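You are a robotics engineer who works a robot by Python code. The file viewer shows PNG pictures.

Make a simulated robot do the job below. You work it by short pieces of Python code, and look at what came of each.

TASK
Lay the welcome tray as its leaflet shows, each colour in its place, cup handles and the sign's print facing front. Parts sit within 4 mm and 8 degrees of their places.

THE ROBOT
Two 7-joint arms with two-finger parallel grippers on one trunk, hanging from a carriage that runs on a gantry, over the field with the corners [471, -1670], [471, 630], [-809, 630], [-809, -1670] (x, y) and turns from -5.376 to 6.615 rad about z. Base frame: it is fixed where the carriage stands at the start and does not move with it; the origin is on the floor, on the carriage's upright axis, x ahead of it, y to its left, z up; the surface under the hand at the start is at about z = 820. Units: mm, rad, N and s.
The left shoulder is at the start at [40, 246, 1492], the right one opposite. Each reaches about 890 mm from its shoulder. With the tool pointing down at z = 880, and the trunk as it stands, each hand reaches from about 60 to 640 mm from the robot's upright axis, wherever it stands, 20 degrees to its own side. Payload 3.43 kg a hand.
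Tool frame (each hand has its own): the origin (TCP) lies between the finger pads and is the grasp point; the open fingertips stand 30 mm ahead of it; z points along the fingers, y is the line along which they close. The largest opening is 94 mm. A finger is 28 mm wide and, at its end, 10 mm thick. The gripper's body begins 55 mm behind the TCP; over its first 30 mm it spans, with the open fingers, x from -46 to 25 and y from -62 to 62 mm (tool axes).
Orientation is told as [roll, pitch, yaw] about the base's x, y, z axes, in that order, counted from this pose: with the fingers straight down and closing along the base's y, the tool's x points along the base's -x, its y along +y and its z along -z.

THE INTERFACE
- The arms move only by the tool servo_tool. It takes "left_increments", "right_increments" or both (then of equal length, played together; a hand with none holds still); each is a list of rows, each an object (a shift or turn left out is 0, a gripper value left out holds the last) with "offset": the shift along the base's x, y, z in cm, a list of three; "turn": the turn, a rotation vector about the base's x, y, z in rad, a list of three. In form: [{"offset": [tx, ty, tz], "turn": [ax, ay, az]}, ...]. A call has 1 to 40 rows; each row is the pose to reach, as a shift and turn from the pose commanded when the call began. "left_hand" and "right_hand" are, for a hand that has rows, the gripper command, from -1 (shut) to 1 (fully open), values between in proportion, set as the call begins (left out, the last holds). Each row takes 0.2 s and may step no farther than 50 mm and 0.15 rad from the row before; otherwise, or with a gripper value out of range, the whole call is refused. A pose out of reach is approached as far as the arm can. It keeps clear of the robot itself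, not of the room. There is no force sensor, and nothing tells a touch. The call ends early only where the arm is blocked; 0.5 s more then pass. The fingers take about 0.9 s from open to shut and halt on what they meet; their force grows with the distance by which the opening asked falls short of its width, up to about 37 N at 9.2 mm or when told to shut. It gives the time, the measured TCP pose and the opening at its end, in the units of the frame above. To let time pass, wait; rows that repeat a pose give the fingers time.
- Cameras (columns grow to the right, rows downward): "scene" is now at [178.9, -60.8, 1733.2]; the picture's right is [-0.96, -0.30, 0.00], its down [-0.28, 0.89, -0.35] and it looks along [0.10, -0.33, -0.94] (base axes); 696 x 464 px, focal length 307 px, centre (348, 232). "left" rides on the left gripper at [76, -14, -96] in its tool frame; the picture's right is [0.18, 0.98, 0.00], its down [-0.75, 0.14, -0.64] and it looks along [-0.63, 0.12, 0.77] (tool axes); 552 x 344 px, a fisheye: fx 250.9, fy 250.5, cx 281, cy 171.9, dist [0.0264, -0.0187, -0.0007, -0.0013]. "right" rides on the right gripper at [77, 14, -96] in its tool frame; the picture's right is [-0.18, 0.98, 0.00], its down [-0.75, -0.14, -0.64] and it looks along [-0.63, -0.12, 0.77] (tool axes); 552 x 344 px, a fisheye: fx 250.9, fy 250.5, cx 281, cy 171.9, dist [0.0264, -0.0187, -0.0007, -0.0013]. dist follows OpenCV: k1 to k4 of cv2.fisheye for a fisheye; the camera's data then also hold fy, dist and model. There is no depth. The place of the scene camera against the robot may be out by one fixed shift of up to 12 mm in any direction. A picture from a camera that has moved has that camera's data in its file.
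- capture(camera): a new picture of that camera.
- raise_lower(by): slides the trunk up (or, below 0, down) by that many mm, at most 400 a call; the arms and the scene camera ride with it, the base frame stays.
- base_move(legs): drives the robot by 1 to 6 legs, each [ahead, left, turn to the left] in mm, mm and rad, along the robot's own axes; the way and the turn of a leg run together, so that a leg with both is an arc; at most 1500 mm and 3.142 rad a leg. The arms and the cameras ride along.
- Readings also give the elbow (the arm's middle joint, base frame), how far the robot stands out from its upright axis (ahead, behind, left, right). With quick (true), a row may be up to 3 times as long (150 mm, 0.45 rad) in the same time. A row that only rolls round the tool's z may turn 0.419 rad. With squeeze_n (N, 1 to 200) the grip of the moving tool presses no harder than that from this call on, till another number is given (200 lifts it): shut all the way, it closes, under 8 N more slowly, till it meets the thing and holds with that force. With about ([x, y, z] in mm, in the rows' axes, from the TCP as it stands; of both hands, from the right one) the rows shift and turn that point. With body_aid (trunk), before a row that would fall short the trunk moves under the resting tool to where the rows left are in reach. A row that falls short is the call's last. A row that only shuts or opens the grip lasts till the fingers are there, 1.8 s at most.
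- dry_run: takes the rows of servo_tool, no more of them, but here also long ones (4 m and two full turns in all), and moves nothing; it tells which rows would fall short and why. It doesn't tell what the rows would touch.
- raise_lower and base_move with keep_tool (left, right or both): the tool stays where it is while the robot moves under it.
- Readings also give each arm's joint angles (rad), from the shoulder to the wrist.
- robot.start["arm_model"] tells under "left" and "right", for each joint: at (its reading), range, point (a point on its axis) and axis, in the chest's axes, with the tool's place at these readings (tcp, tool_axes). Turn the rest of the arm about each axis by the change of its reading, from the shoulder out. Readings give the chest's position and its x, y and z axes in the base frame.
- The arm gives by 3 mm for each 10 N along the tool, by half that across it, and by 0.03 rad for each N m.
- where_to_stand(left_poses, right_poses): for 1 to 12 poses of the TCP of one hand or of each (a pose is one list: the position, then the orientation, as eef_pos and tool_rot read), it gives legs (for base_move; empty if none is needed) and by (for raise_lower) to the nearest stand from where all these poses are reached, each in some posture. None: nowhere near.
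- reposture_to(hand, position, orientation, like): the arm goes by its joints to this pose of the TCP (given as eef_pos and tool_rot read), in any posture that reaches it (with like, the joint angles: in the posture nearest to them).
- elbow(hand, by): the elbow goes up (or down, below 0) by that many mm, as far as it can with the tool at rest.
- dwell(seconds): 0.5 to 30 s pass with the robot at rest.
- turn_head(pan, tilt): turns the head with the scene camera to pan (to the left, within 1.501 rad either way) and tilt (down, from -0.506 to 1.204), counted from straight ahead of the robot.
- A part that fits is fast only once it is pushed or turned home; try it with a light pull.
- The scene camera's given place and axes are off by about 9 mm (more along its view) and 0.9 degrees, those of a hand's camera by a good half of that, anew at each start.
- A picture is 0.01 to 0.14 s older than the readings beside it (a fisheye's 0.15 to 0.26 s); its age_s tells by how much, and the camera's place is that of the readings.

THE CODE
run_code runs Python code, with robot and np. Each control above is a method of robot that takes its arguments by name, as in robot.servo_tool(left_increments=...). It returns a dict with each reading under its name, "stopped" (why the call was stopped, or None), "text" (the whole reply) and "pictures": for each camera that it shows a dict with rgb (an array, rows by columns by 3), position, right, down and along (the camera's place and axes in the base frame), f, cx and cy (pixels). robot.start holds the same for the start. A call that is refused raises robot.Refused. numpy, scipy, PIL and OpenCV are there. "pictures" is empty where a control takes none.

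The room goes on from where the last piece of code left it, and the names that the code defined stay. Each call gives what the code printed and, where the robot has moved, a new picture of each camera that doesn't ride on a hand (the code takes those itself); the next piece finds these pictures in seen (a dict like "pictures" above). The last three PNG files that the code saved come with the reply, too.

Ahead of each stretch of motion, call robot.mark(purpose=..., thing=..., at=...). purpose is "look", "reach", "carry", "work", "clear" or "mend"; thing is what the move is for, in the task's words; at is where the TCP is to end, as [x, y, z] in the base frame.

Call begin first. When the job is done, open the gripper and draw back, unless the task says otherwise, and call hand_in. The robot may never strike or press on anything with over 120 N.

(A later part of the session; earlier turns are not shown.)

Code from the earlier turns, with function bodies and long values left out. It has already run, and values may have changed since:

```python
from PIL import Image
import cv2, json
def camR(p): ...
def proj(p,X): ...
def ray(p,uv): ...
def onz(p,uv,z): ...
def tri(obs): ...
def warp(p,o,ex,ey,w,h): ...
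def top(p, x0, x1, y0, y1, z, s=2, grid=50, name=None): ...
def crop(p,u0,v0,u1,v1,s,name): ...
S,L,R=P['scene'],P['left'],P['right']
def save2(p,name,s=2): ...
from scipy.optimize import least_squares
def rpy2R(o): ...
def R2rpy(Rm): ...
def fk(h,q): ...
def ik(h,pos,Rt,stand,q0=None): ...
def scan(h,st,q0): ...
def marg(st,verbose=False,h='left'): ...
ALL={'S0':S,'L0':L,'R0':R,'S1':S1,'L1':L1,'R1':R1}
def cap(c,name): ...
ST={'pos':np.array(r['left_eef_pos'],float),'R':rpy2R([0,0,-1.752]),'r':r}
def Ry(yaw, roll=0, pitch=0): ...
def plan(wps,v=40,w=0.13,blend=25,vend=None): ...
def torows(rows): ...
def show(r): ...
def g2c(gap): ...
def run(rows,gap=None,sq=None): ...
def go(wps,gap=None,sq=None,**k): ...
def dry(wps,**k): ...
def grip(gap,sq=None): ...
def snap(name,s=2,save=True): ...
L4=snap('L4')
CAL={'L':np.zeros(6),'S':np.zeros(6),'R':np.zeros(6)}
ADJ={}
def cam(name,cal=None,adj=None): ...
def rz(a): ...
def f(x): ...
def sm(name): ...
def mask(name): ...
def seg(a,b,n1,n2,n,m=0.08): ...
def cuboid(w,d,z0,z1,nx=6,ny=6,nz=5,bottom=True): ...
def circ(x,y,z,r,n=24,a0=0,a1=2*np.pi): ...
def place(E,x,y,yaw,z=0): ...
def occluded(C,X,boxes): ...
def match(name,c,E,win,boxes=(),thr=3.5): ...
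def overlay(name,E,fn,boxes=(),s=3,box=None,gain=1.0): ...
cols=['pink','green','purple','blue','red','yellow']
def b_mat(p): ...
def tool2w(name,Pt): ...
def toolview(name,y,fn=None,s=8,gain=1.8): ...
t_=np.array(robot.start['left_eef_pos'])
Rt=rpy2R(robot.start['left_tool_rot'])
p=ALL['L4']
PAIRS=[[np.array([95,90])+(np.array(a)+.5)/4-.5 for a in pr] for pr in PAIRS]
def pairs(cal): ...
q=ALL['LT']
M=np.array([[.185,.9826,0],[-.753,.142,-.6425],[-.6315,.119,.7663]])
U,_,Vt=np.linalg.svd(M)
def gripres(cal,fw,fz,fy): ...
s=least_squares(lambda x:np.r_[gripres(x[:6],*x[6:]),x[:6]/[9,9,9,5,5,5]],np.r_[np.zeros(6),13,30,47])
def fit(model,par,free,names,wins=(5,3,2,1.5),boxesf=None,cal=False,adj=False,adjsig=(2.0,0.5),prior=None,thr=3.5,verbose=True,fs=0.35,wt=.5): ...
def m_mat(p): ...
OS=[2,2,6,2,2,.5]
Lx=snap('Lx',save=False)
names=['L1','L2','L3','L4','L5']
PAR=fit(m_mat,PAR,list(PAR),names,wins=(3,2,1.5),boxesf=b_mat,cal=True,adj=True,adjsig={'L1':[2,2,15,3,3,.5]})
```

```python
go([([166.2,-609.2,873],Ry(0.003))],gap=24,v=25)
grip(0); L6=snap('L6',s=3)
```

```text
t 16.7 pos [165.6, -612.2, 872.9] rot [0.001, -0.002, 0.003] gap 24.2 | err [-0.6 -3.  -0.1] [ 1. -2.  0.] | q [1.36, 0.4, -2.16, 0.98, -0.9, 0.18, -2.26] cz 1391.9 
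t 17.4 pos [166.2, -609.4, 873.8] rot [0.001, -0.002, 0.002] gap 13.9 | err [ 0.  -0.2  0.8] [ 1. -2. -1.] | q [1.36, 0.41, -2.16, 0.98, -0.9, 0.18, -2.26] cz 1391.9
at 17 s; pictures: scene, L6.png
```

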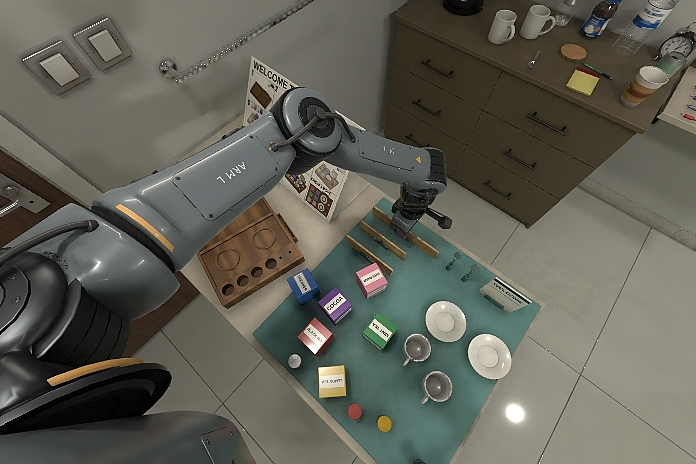

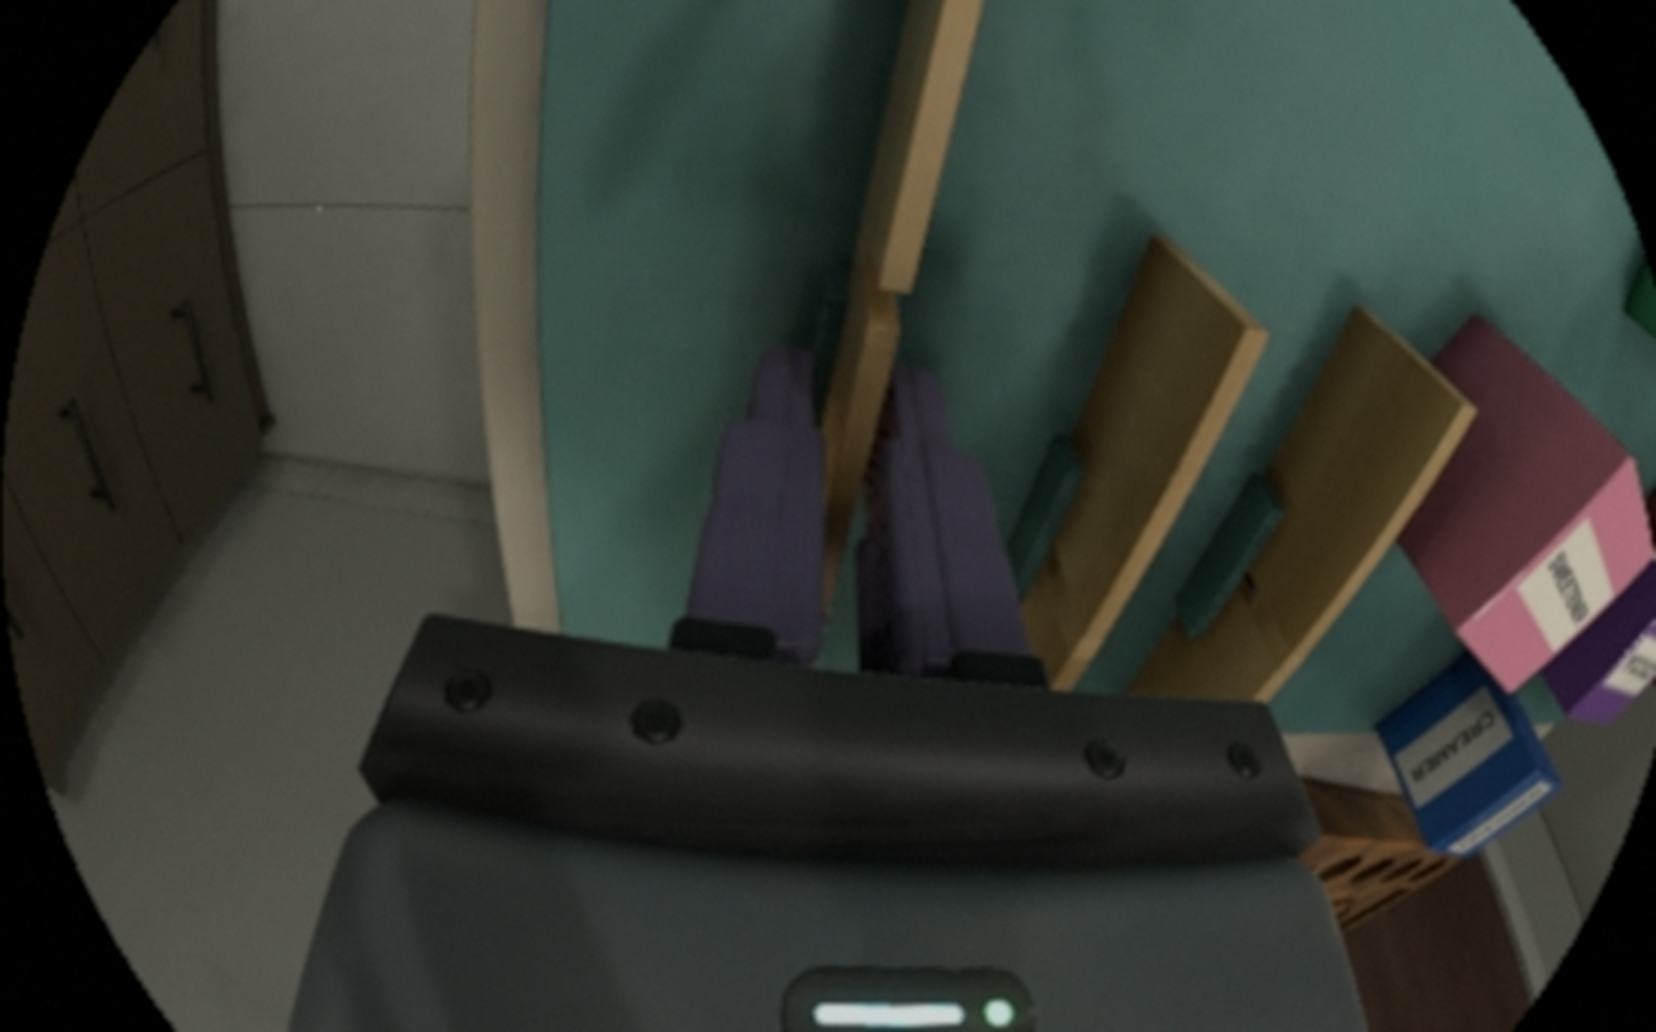

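```python
L6=snap('L6',s=3); print(L6['position'])
# tray from the scene picture, enlarged
top(S,300,760,-500,-120,850,s=3,grid=50,name='top.png')
top(cam('L3'),300,760,-500,-120,850,s=3,grid=50,name='top2.png')
```

```text
[  88.6 -624.   969.2]
at 17 s; pictures: L6.png, top.png, top2.png
```

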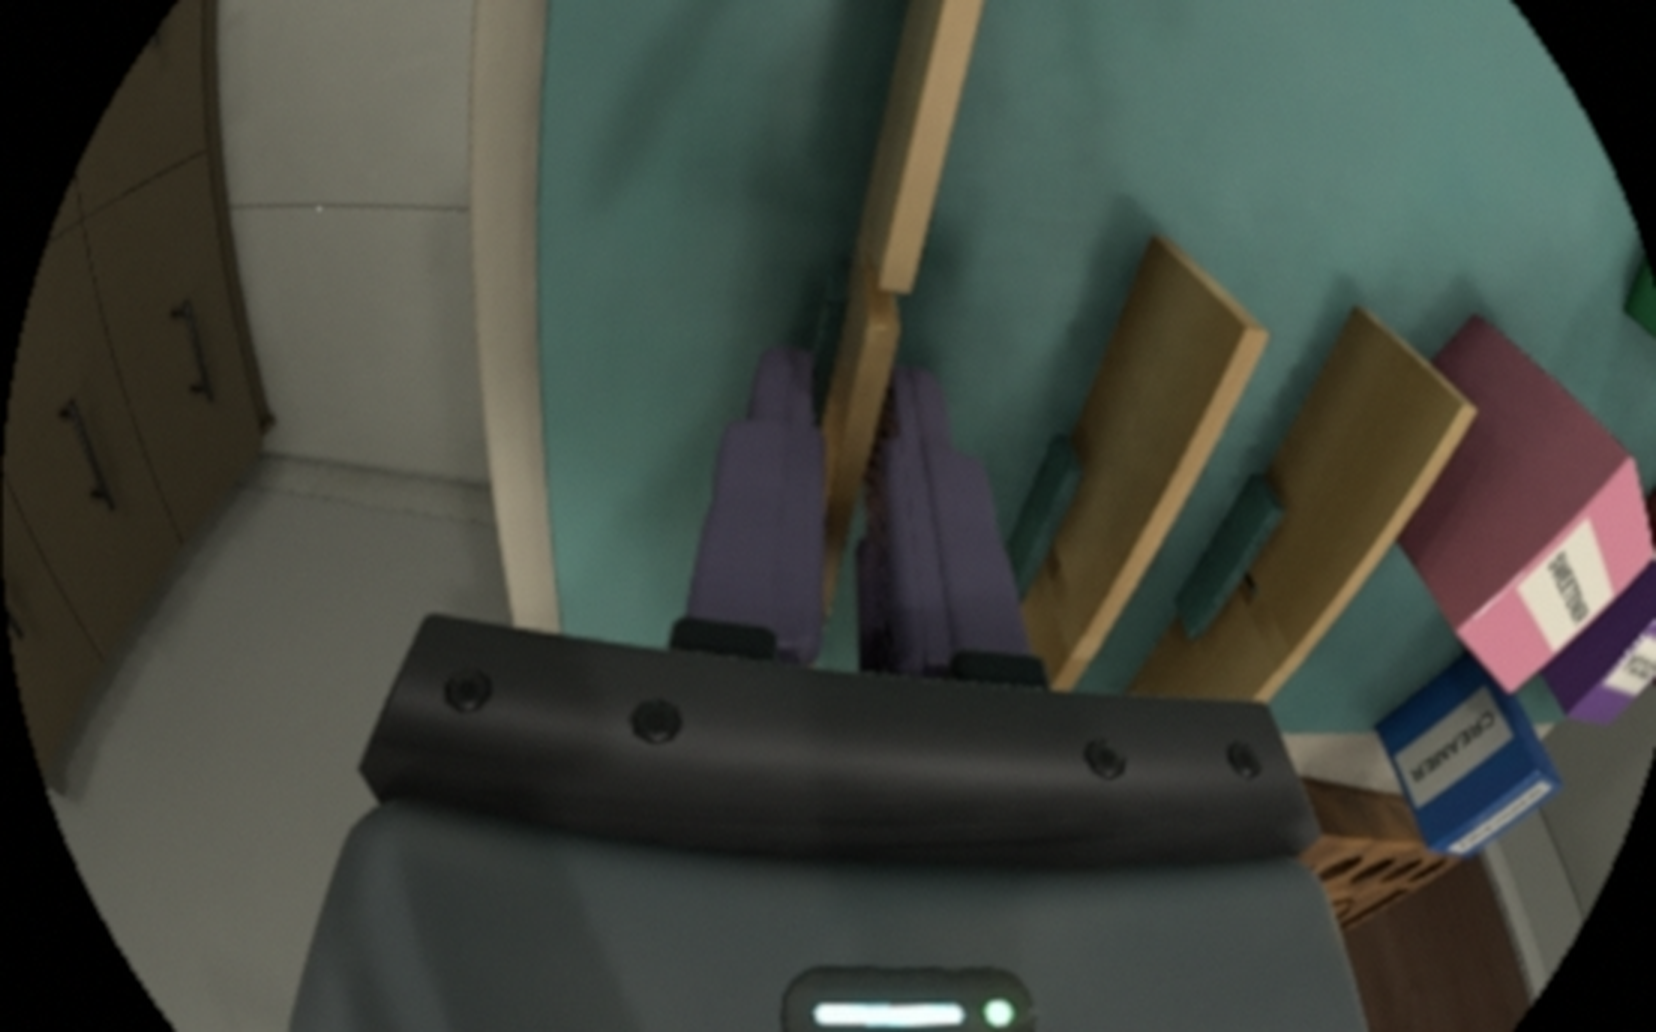

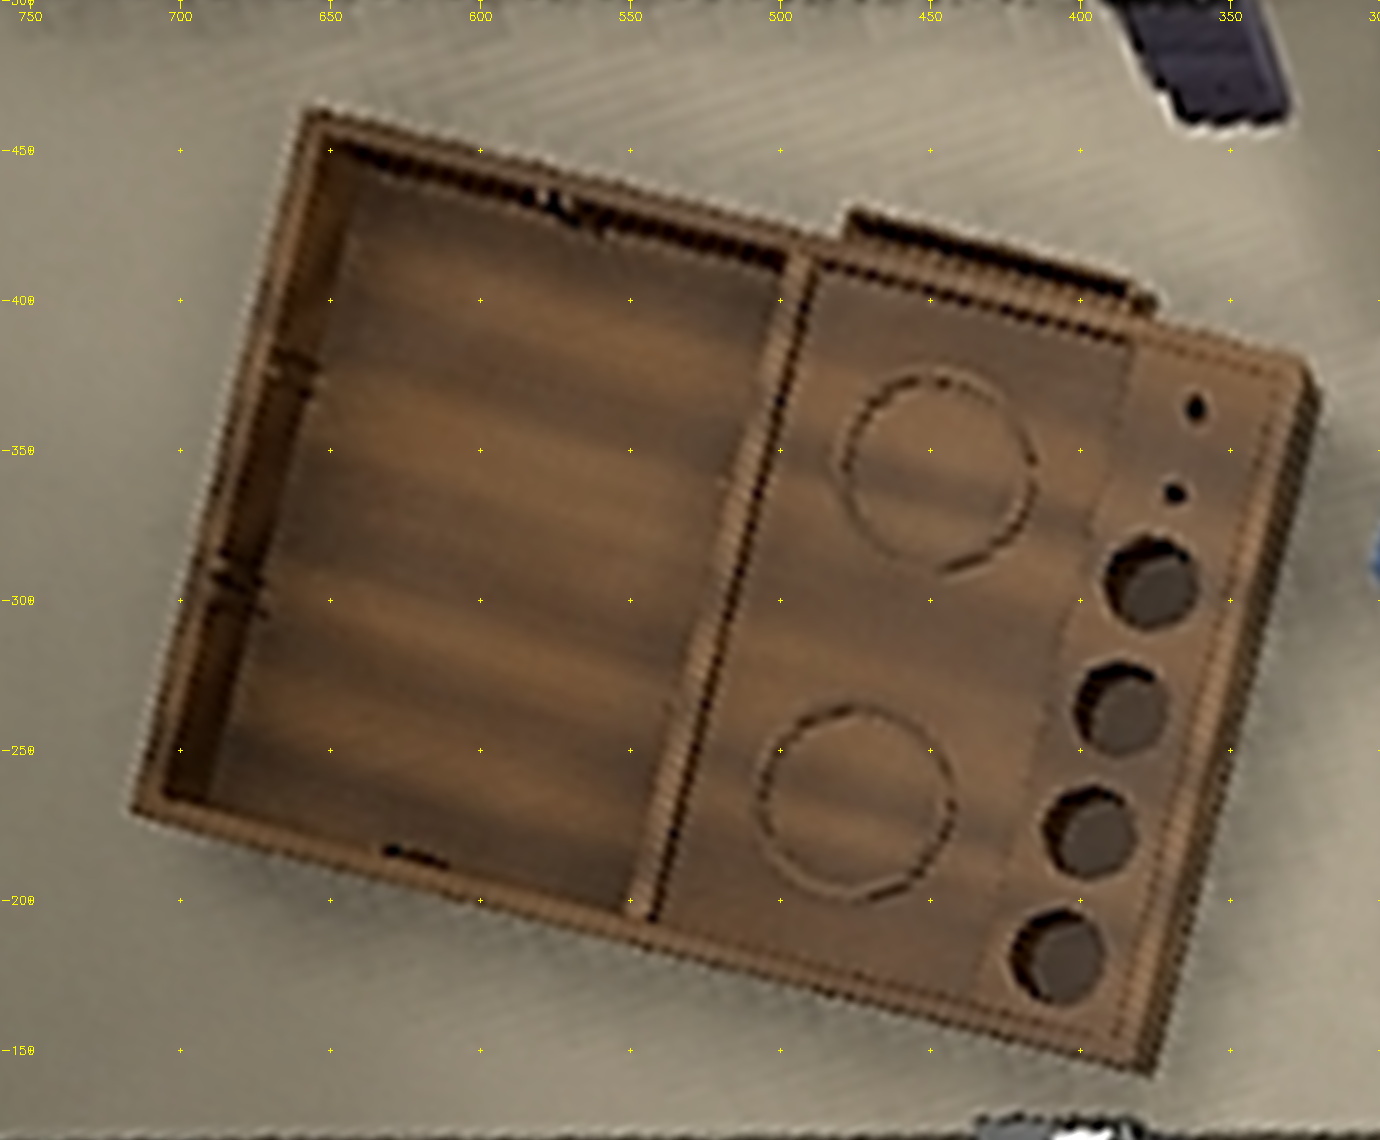

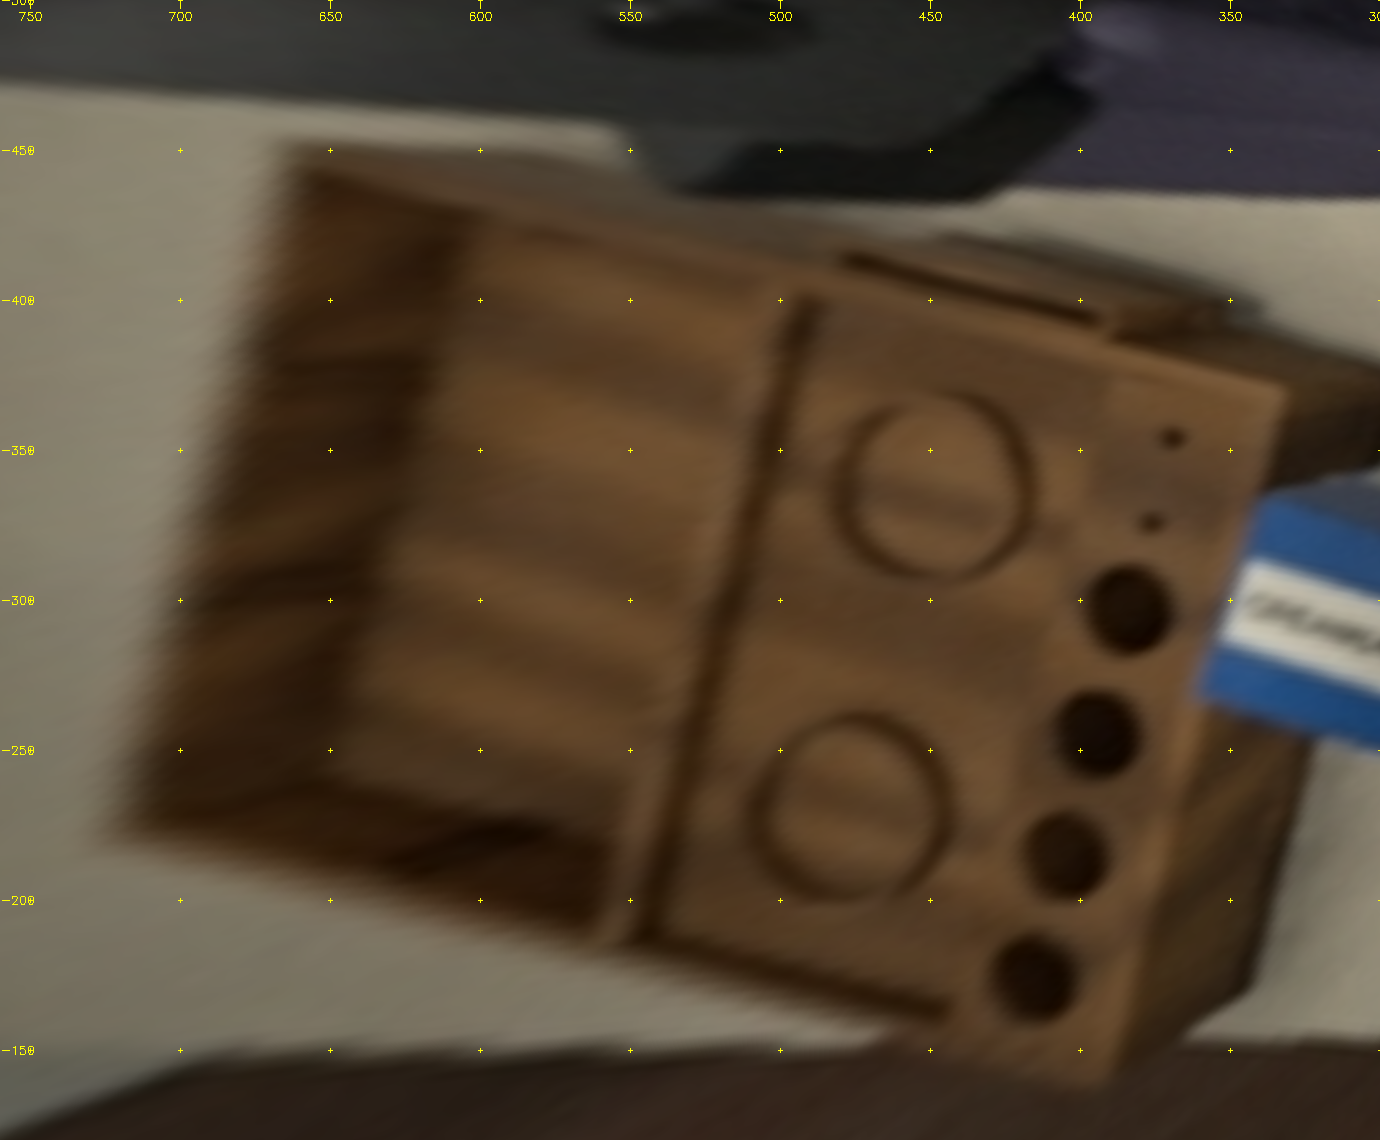

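```python
def ony(p,uv,y):
    d=ray(p,uv); return p['position']+d*(y-p['position'][1])/d[1]
c=cam('L6')
for uv in [(1283,510),(1260,474),(1195,640)]: print(ony(c,np.array(uv)/3-.33,-490.7-7),ony(c,np.array(uv)/3-.33,-490.7-3))
def sideview(name,y,x0,x1,z0,z1,s=6,gain=1.6):
    im=warp(cam(name),[x1,y,z1],[-1/s,0,0],[0,0,-1/s],(x1-x0)*s,(z1-z0)*s); im=np.clip(255*(im/255.)**(1/gain),0,255).astype(np.uint8)
    for z in range(int(np.ceil(z0/10)*10),z1,10):
        cv2.putText(im,str(z),(0,(z1-z)*s+4),0,.4,(255,255,0),1)
        for x in range(int(np.ceil(x0/10)*10),x1,10):
            cv2.drawMarker(im,((x1-x)*s,(z1-z)*s),(255,255,0),cv2.MARKER_CROSS,4,1)
            if z+10>=z1 and x%20==0: cv2.putText(im,str(x),((x1-x)*s-10,10),0,.4,(255,255,0),1)
    return im
Image.fromarray(np.vstack([sideview('L6',-493.3,100,300,810,885),sideview('L3',-547.5,100,300,810,885),sideview('L3',-607.3,50,250,810,885)])).save('a.png')
```

```text
[ 168.7 -497.7  843.6] [ 171.2 -493.7  839.7]
[ 168.4 -497.7  829.1] [ 171.  -493.7  824.7]
[ 217.4 -497.7  843.1] [ 221.6 -493.7  839.1]
at 17 s; pictures: a.png
```

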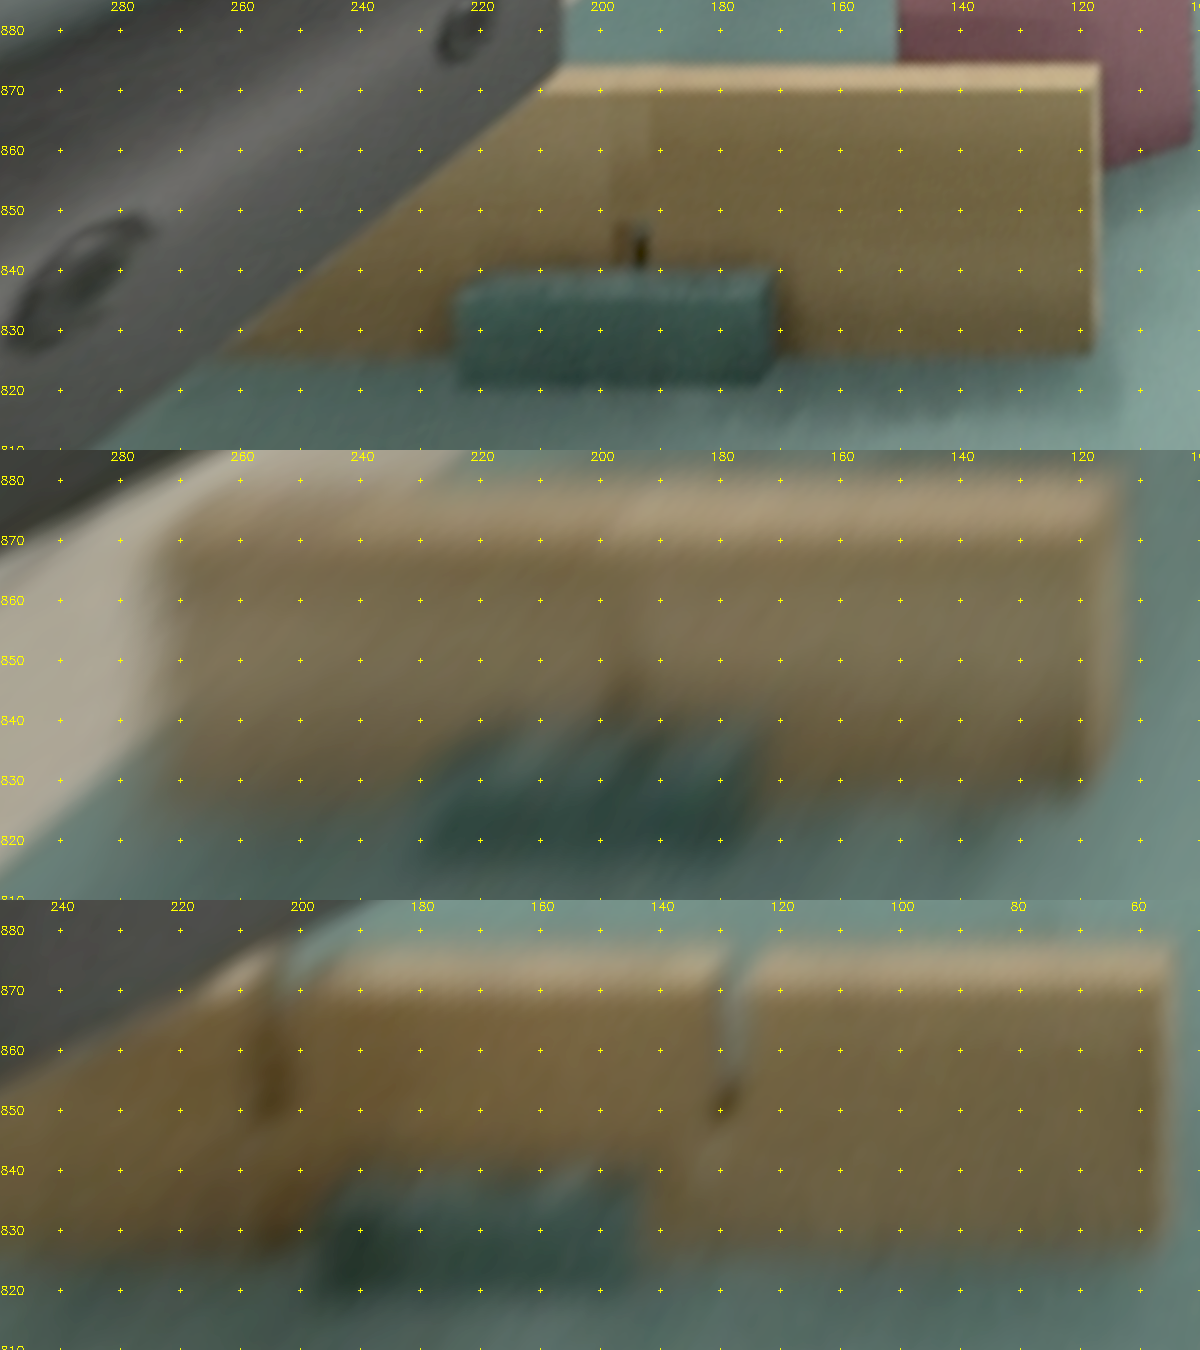

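```python
robot.mark(purpose="mend",thing="long divider",at=[166,-610,880])
p0=ST['pos'].copy()
run([(p0,ST['R']),(p0,ST['R']),(p0+[0,0,3],ST['R']),(p0+[0,0,7],ST['R'])],gap=22)
grip(0); L7=snap('L7',s=3)
```

```text
t 18.9 pos [166.4, -610.2, 881.0] rot [0.0, -0.003, 0.0] gap 22.0 | err [ 0.2 -1.   1. ] [ 0. -3. -3.] | q [1.38, 0.42, -2.16, 1.0, -0.91, 0.18, -2.26] cz 1391.9 
t 19.8 pos [166.5, -610.2, 881.2] rot [0.0, -0.003, 0.0] gap 3.8 | err [ 0.3 -1.   1.2] [ 0. -3. -3.] | q [1.38, 0.42, -2.16, 1.0, -0.91, 0.18, -2.26] cz 1391.9
at 20 s; pictures: scene, L7.png
```

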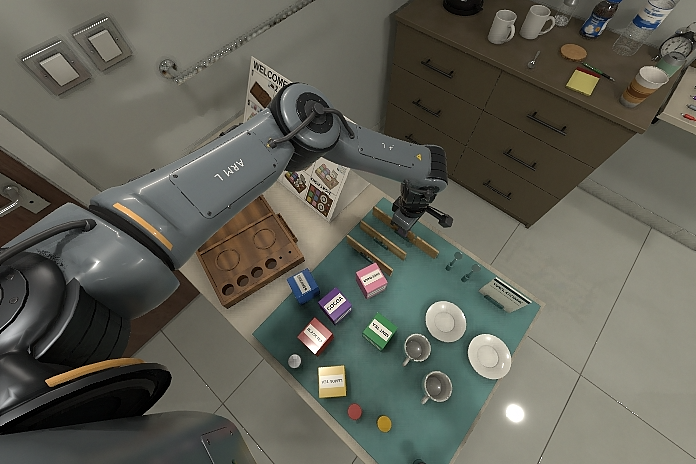

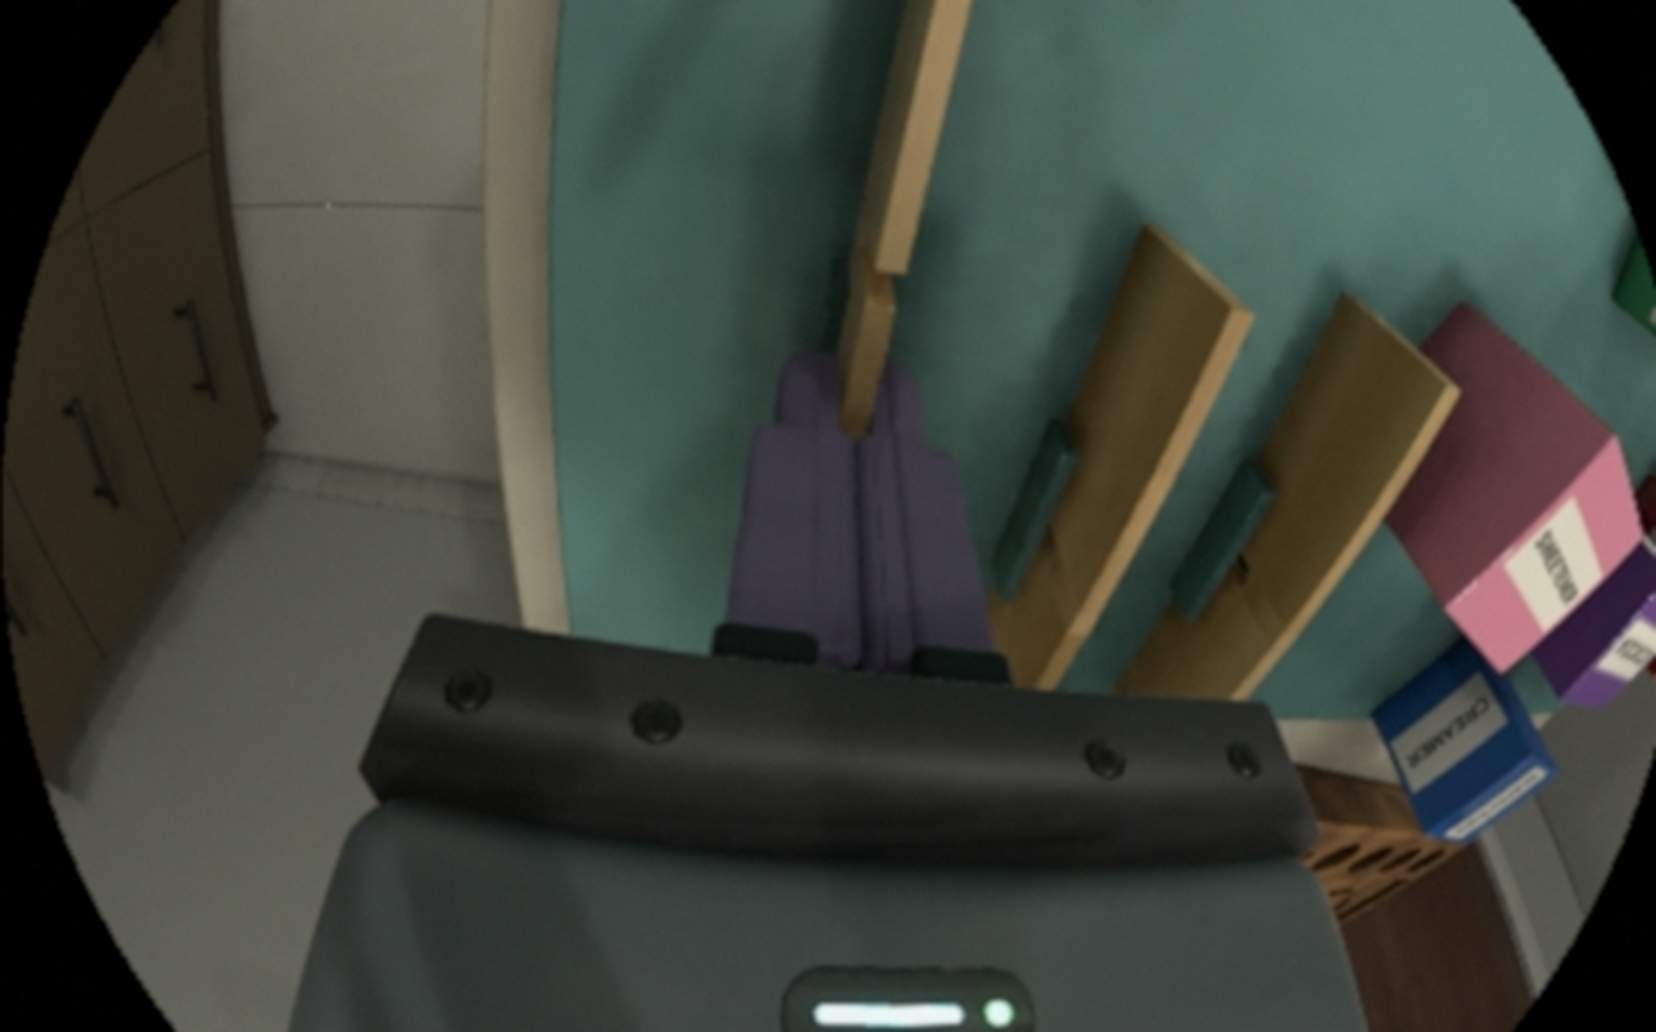

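```python
G0=dict(pos=ST['pos'].copy(),R=ST['R'].copy())
robot.mark(purpose="carry",thing="long divider",at=[600,-315,885])
p0=ST['pos'].copy()
wp=[(p0+[0,0,35],None,15),(p0+[10,30,100],None,35),([300,-430,990],Ry(0.15)),([450,-345,985],Ry(0.4))]
d=robot.dry_run(left_increments=torows(plan(wp+[([600,-315,940],Ry(1.33)),([600,-315,880],None)])[-40:])); print(d['text'])
go(wp); L8=snap('L8',s=3)
```

```text
every row is in reach
t 23.4 pos [450.3, -347.1, 984.7] rot [0.006, -0.004, 0.402] gap 3.8 | err [ 0.3 -2.1 -0.3] [ 7. -1.  2.] | q [1.63, 1.72, -2.11, 2.04, -1.14, -0.22, -2.29] cz 1391.9
at 23 s; pictures: scene, L8.png
```

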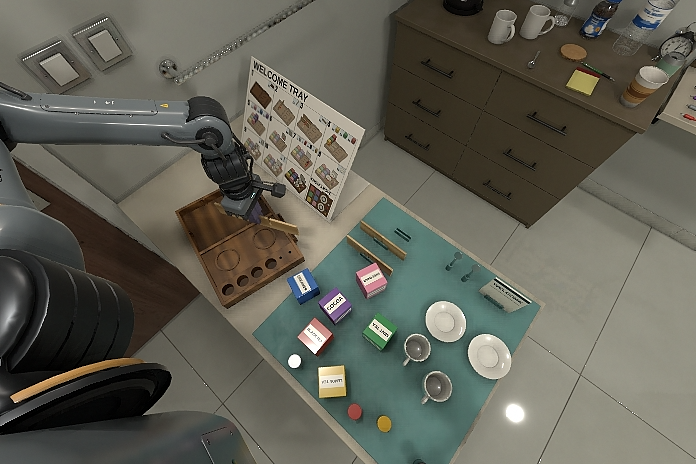

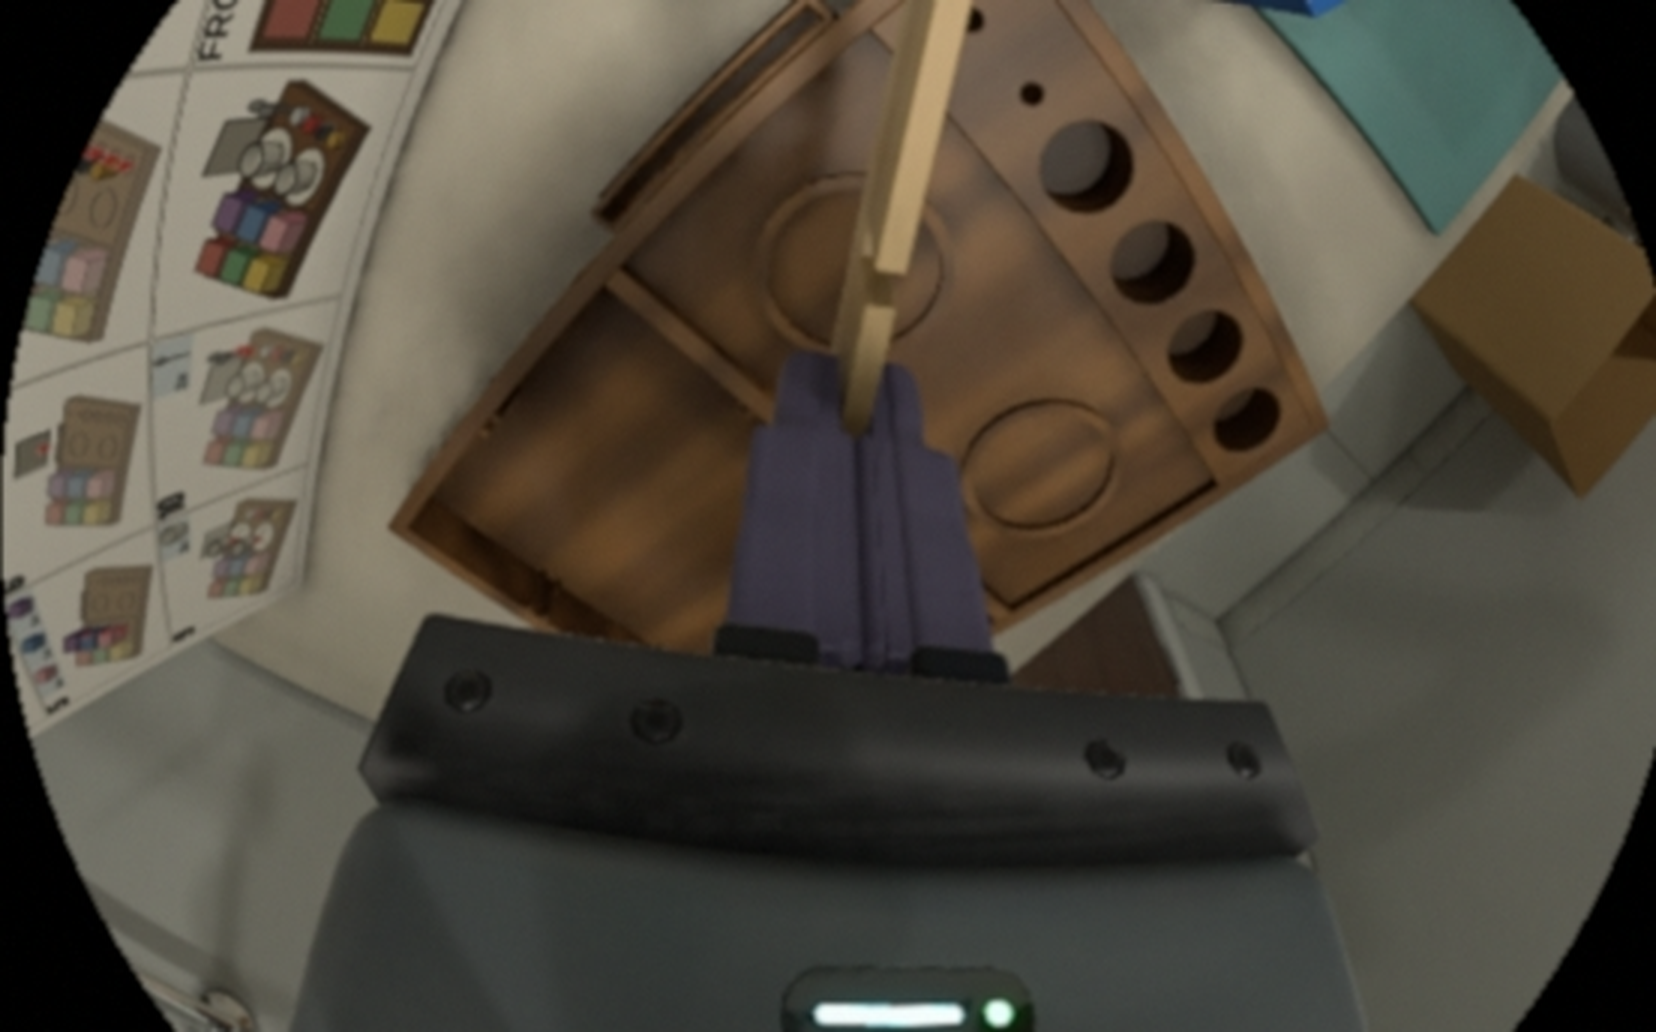

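```python
go([([545,-335,968],Ry(0.95))]); L9=snap('L9',s=3)
c=cam('L8'); o=np.array([660,-590,0.]);
bl=np.array([778,-512,822.]); ex=np.array([-1,0,0.]); up=np.array([0,-165,252.]); up/=np.linalg.norm(up)
Image.fromarray(np.clip(255*(warp(c,bl+ex*90+up*190,ex/5,-up/5,5*290,5*200)/255.)**(1/1.4),0,255).astype(np.uint8)).save('leaf.png')
```

```text
t 25.1 pos [544.1, -335.4, 969.5] rot [0.001, -0.004, 0.946] gap 3.8 | err [-0.9 -0.4  1.5] [ 4. -2. -4.] | q [1.64, 1.82, -2.14, 1.8, -1.09, -0.13, -2.06] cz 1391.9
at 25 s; pictures: scene, L9.png, leaf.png
```

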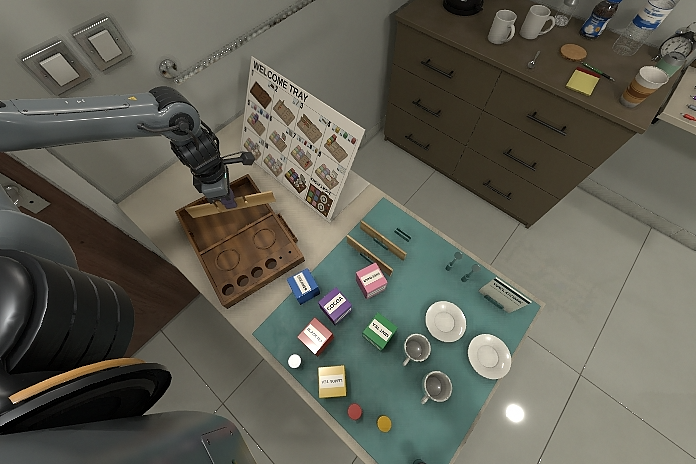

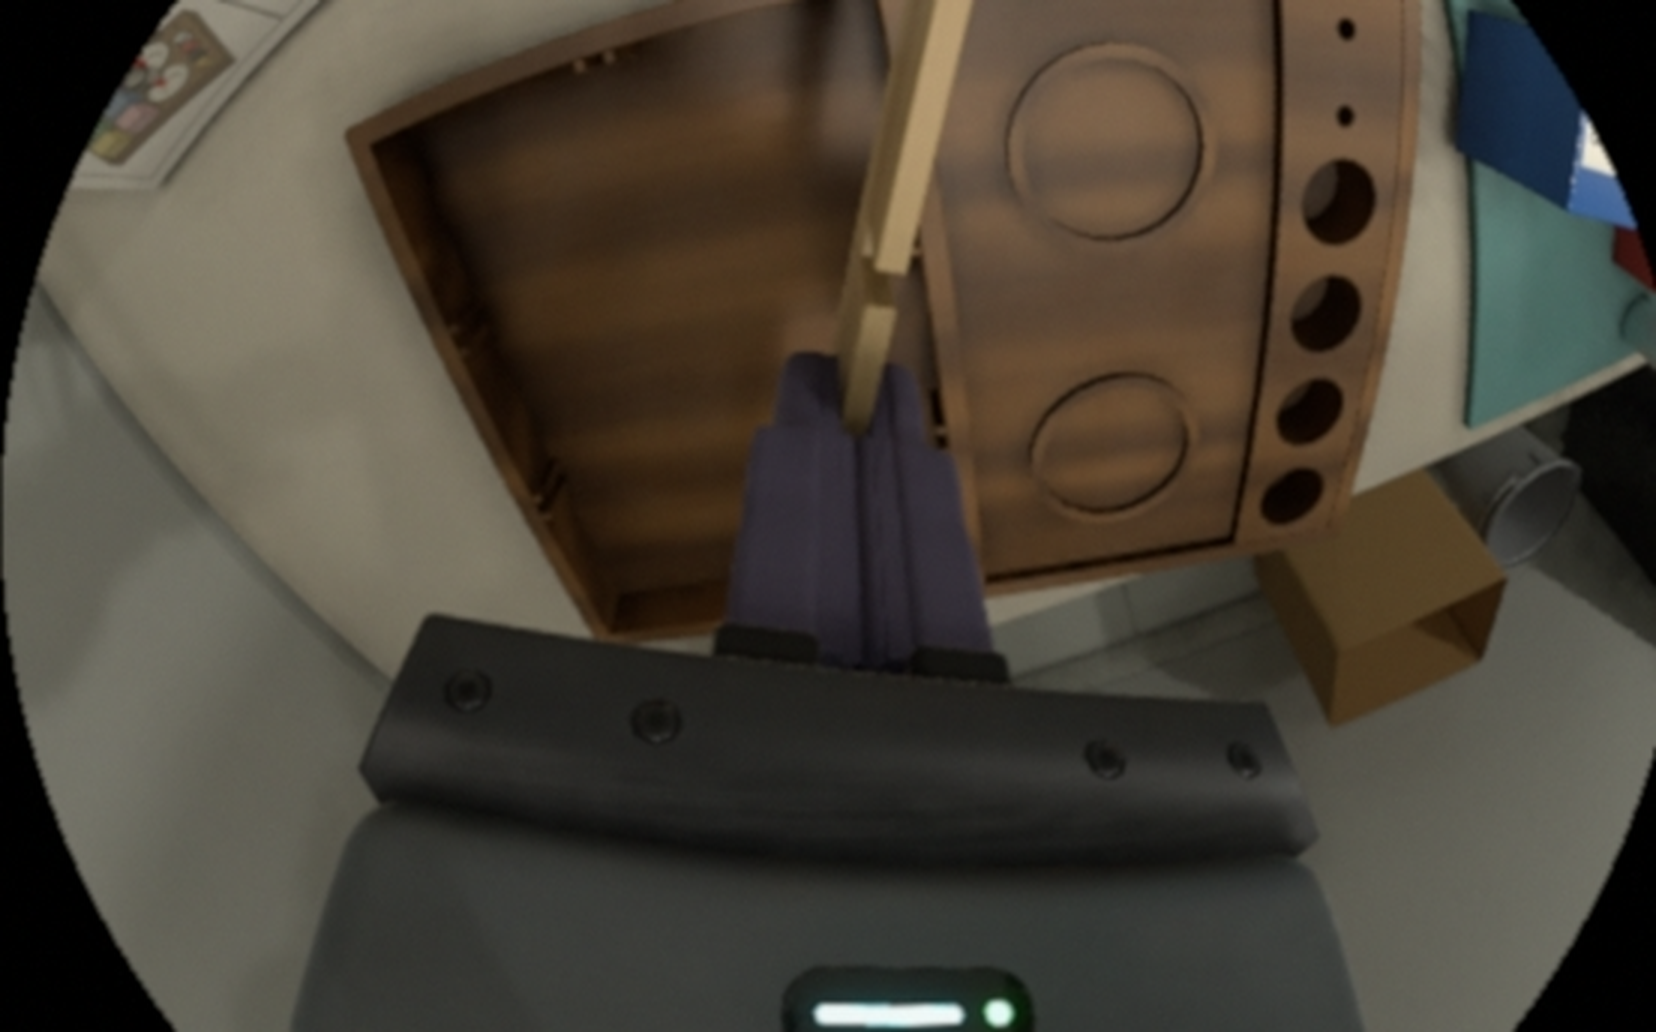

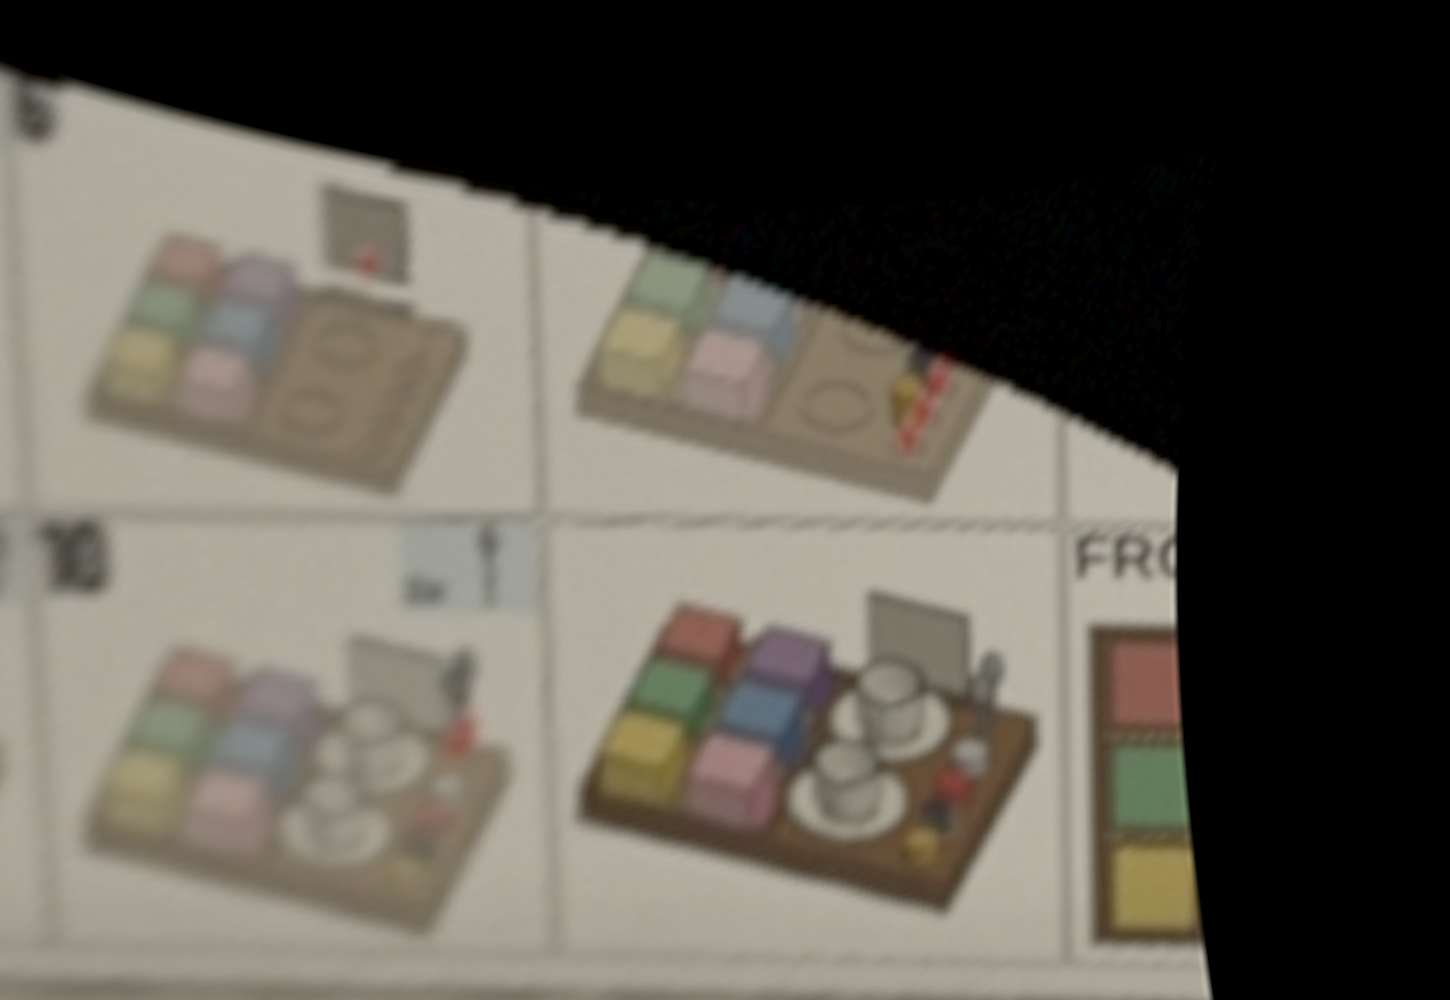

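```python
t3=lambda a: (np.array(a)+.5)/3-.5
for n,(a,b) in {'BLin':((411,527),(372,146)),'h1':((1086,166),(1340,201)),'h4':((1247,420),(1292,495)),'sp2':((1031,94),(1346,116)),'ring2':((1040,464),(1111,442))}.items():
    print(n,tri([(cam('L8'),t3(a)),(cam('L9'),t3(b))]))
TP=dict(tx=606,ty=-315,ta=-0.245,zt=851)
def t2w(u,v,z,p=None):
    p=p or TP; return np.array([p['tx'],p['ty'],z])+rz(p['ta'])@[u,v,0]
def w2t(X,p=None):
    p=p or TP; return (np.asarray(X)-[p['tx'],p['ty'],0])@rz(p['ta'])
def trayview(name,z,u0=-270,u1=100,v0=-140,v1=130,s=4,gain=1.7,g=20):
    Rm=rz(TP['ta']); im=warp(cam(name),t2w(u1,v0,z)+Rm@[-.0,0,0],-Rm[:,0]/s,Rm[:,1]/s,int((u1-u0)*s),int((v1-v0)*s)); im=np.clip(255*(im/255.)**(1/gain),0,255).astype(np.uint8)
    for v in range(int(np.ceil(v0/g)*g),v1,g):
        cv2.putText(im,str(v),(0,(v-v0)*s+4),0,.4,(255,255,0),1)
        for u in range(int(np.ceil(u0/g)*g),u1,g):
            cv2.drawMarker(im,((u1-u)*s,(v-v0)*s),(255,255,0),cv2.MARKER_CROSS,4,1)
            if v-g<v0: cv2.putText(im,str(u),((u1-u)*s-10,10),0,.4,(255,255,0),1)
    return im
Image.fromarray(trayview('L8',851)).save('a.png');Image.fromarray(trayview('L9',851)).save('b.png')
```

```text
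BLin (array([ 653. , -443.4,  850.8]), [0.3, 0.3])
h1 (array([ 383.8, -300. ,  855.1]), [0.5, 0.5])
h4 (array([ 414.2, -178.5,  853.6]), [0.1, 0.1])
sp2 (array([ 376.9, -328.3,  856.3]), [0.5, 0.5])
ring2 (array([ 482.7, -230.5,  844.9]), [0.3, 0.3])
at 25 s; pictures: a.png, b.png
```

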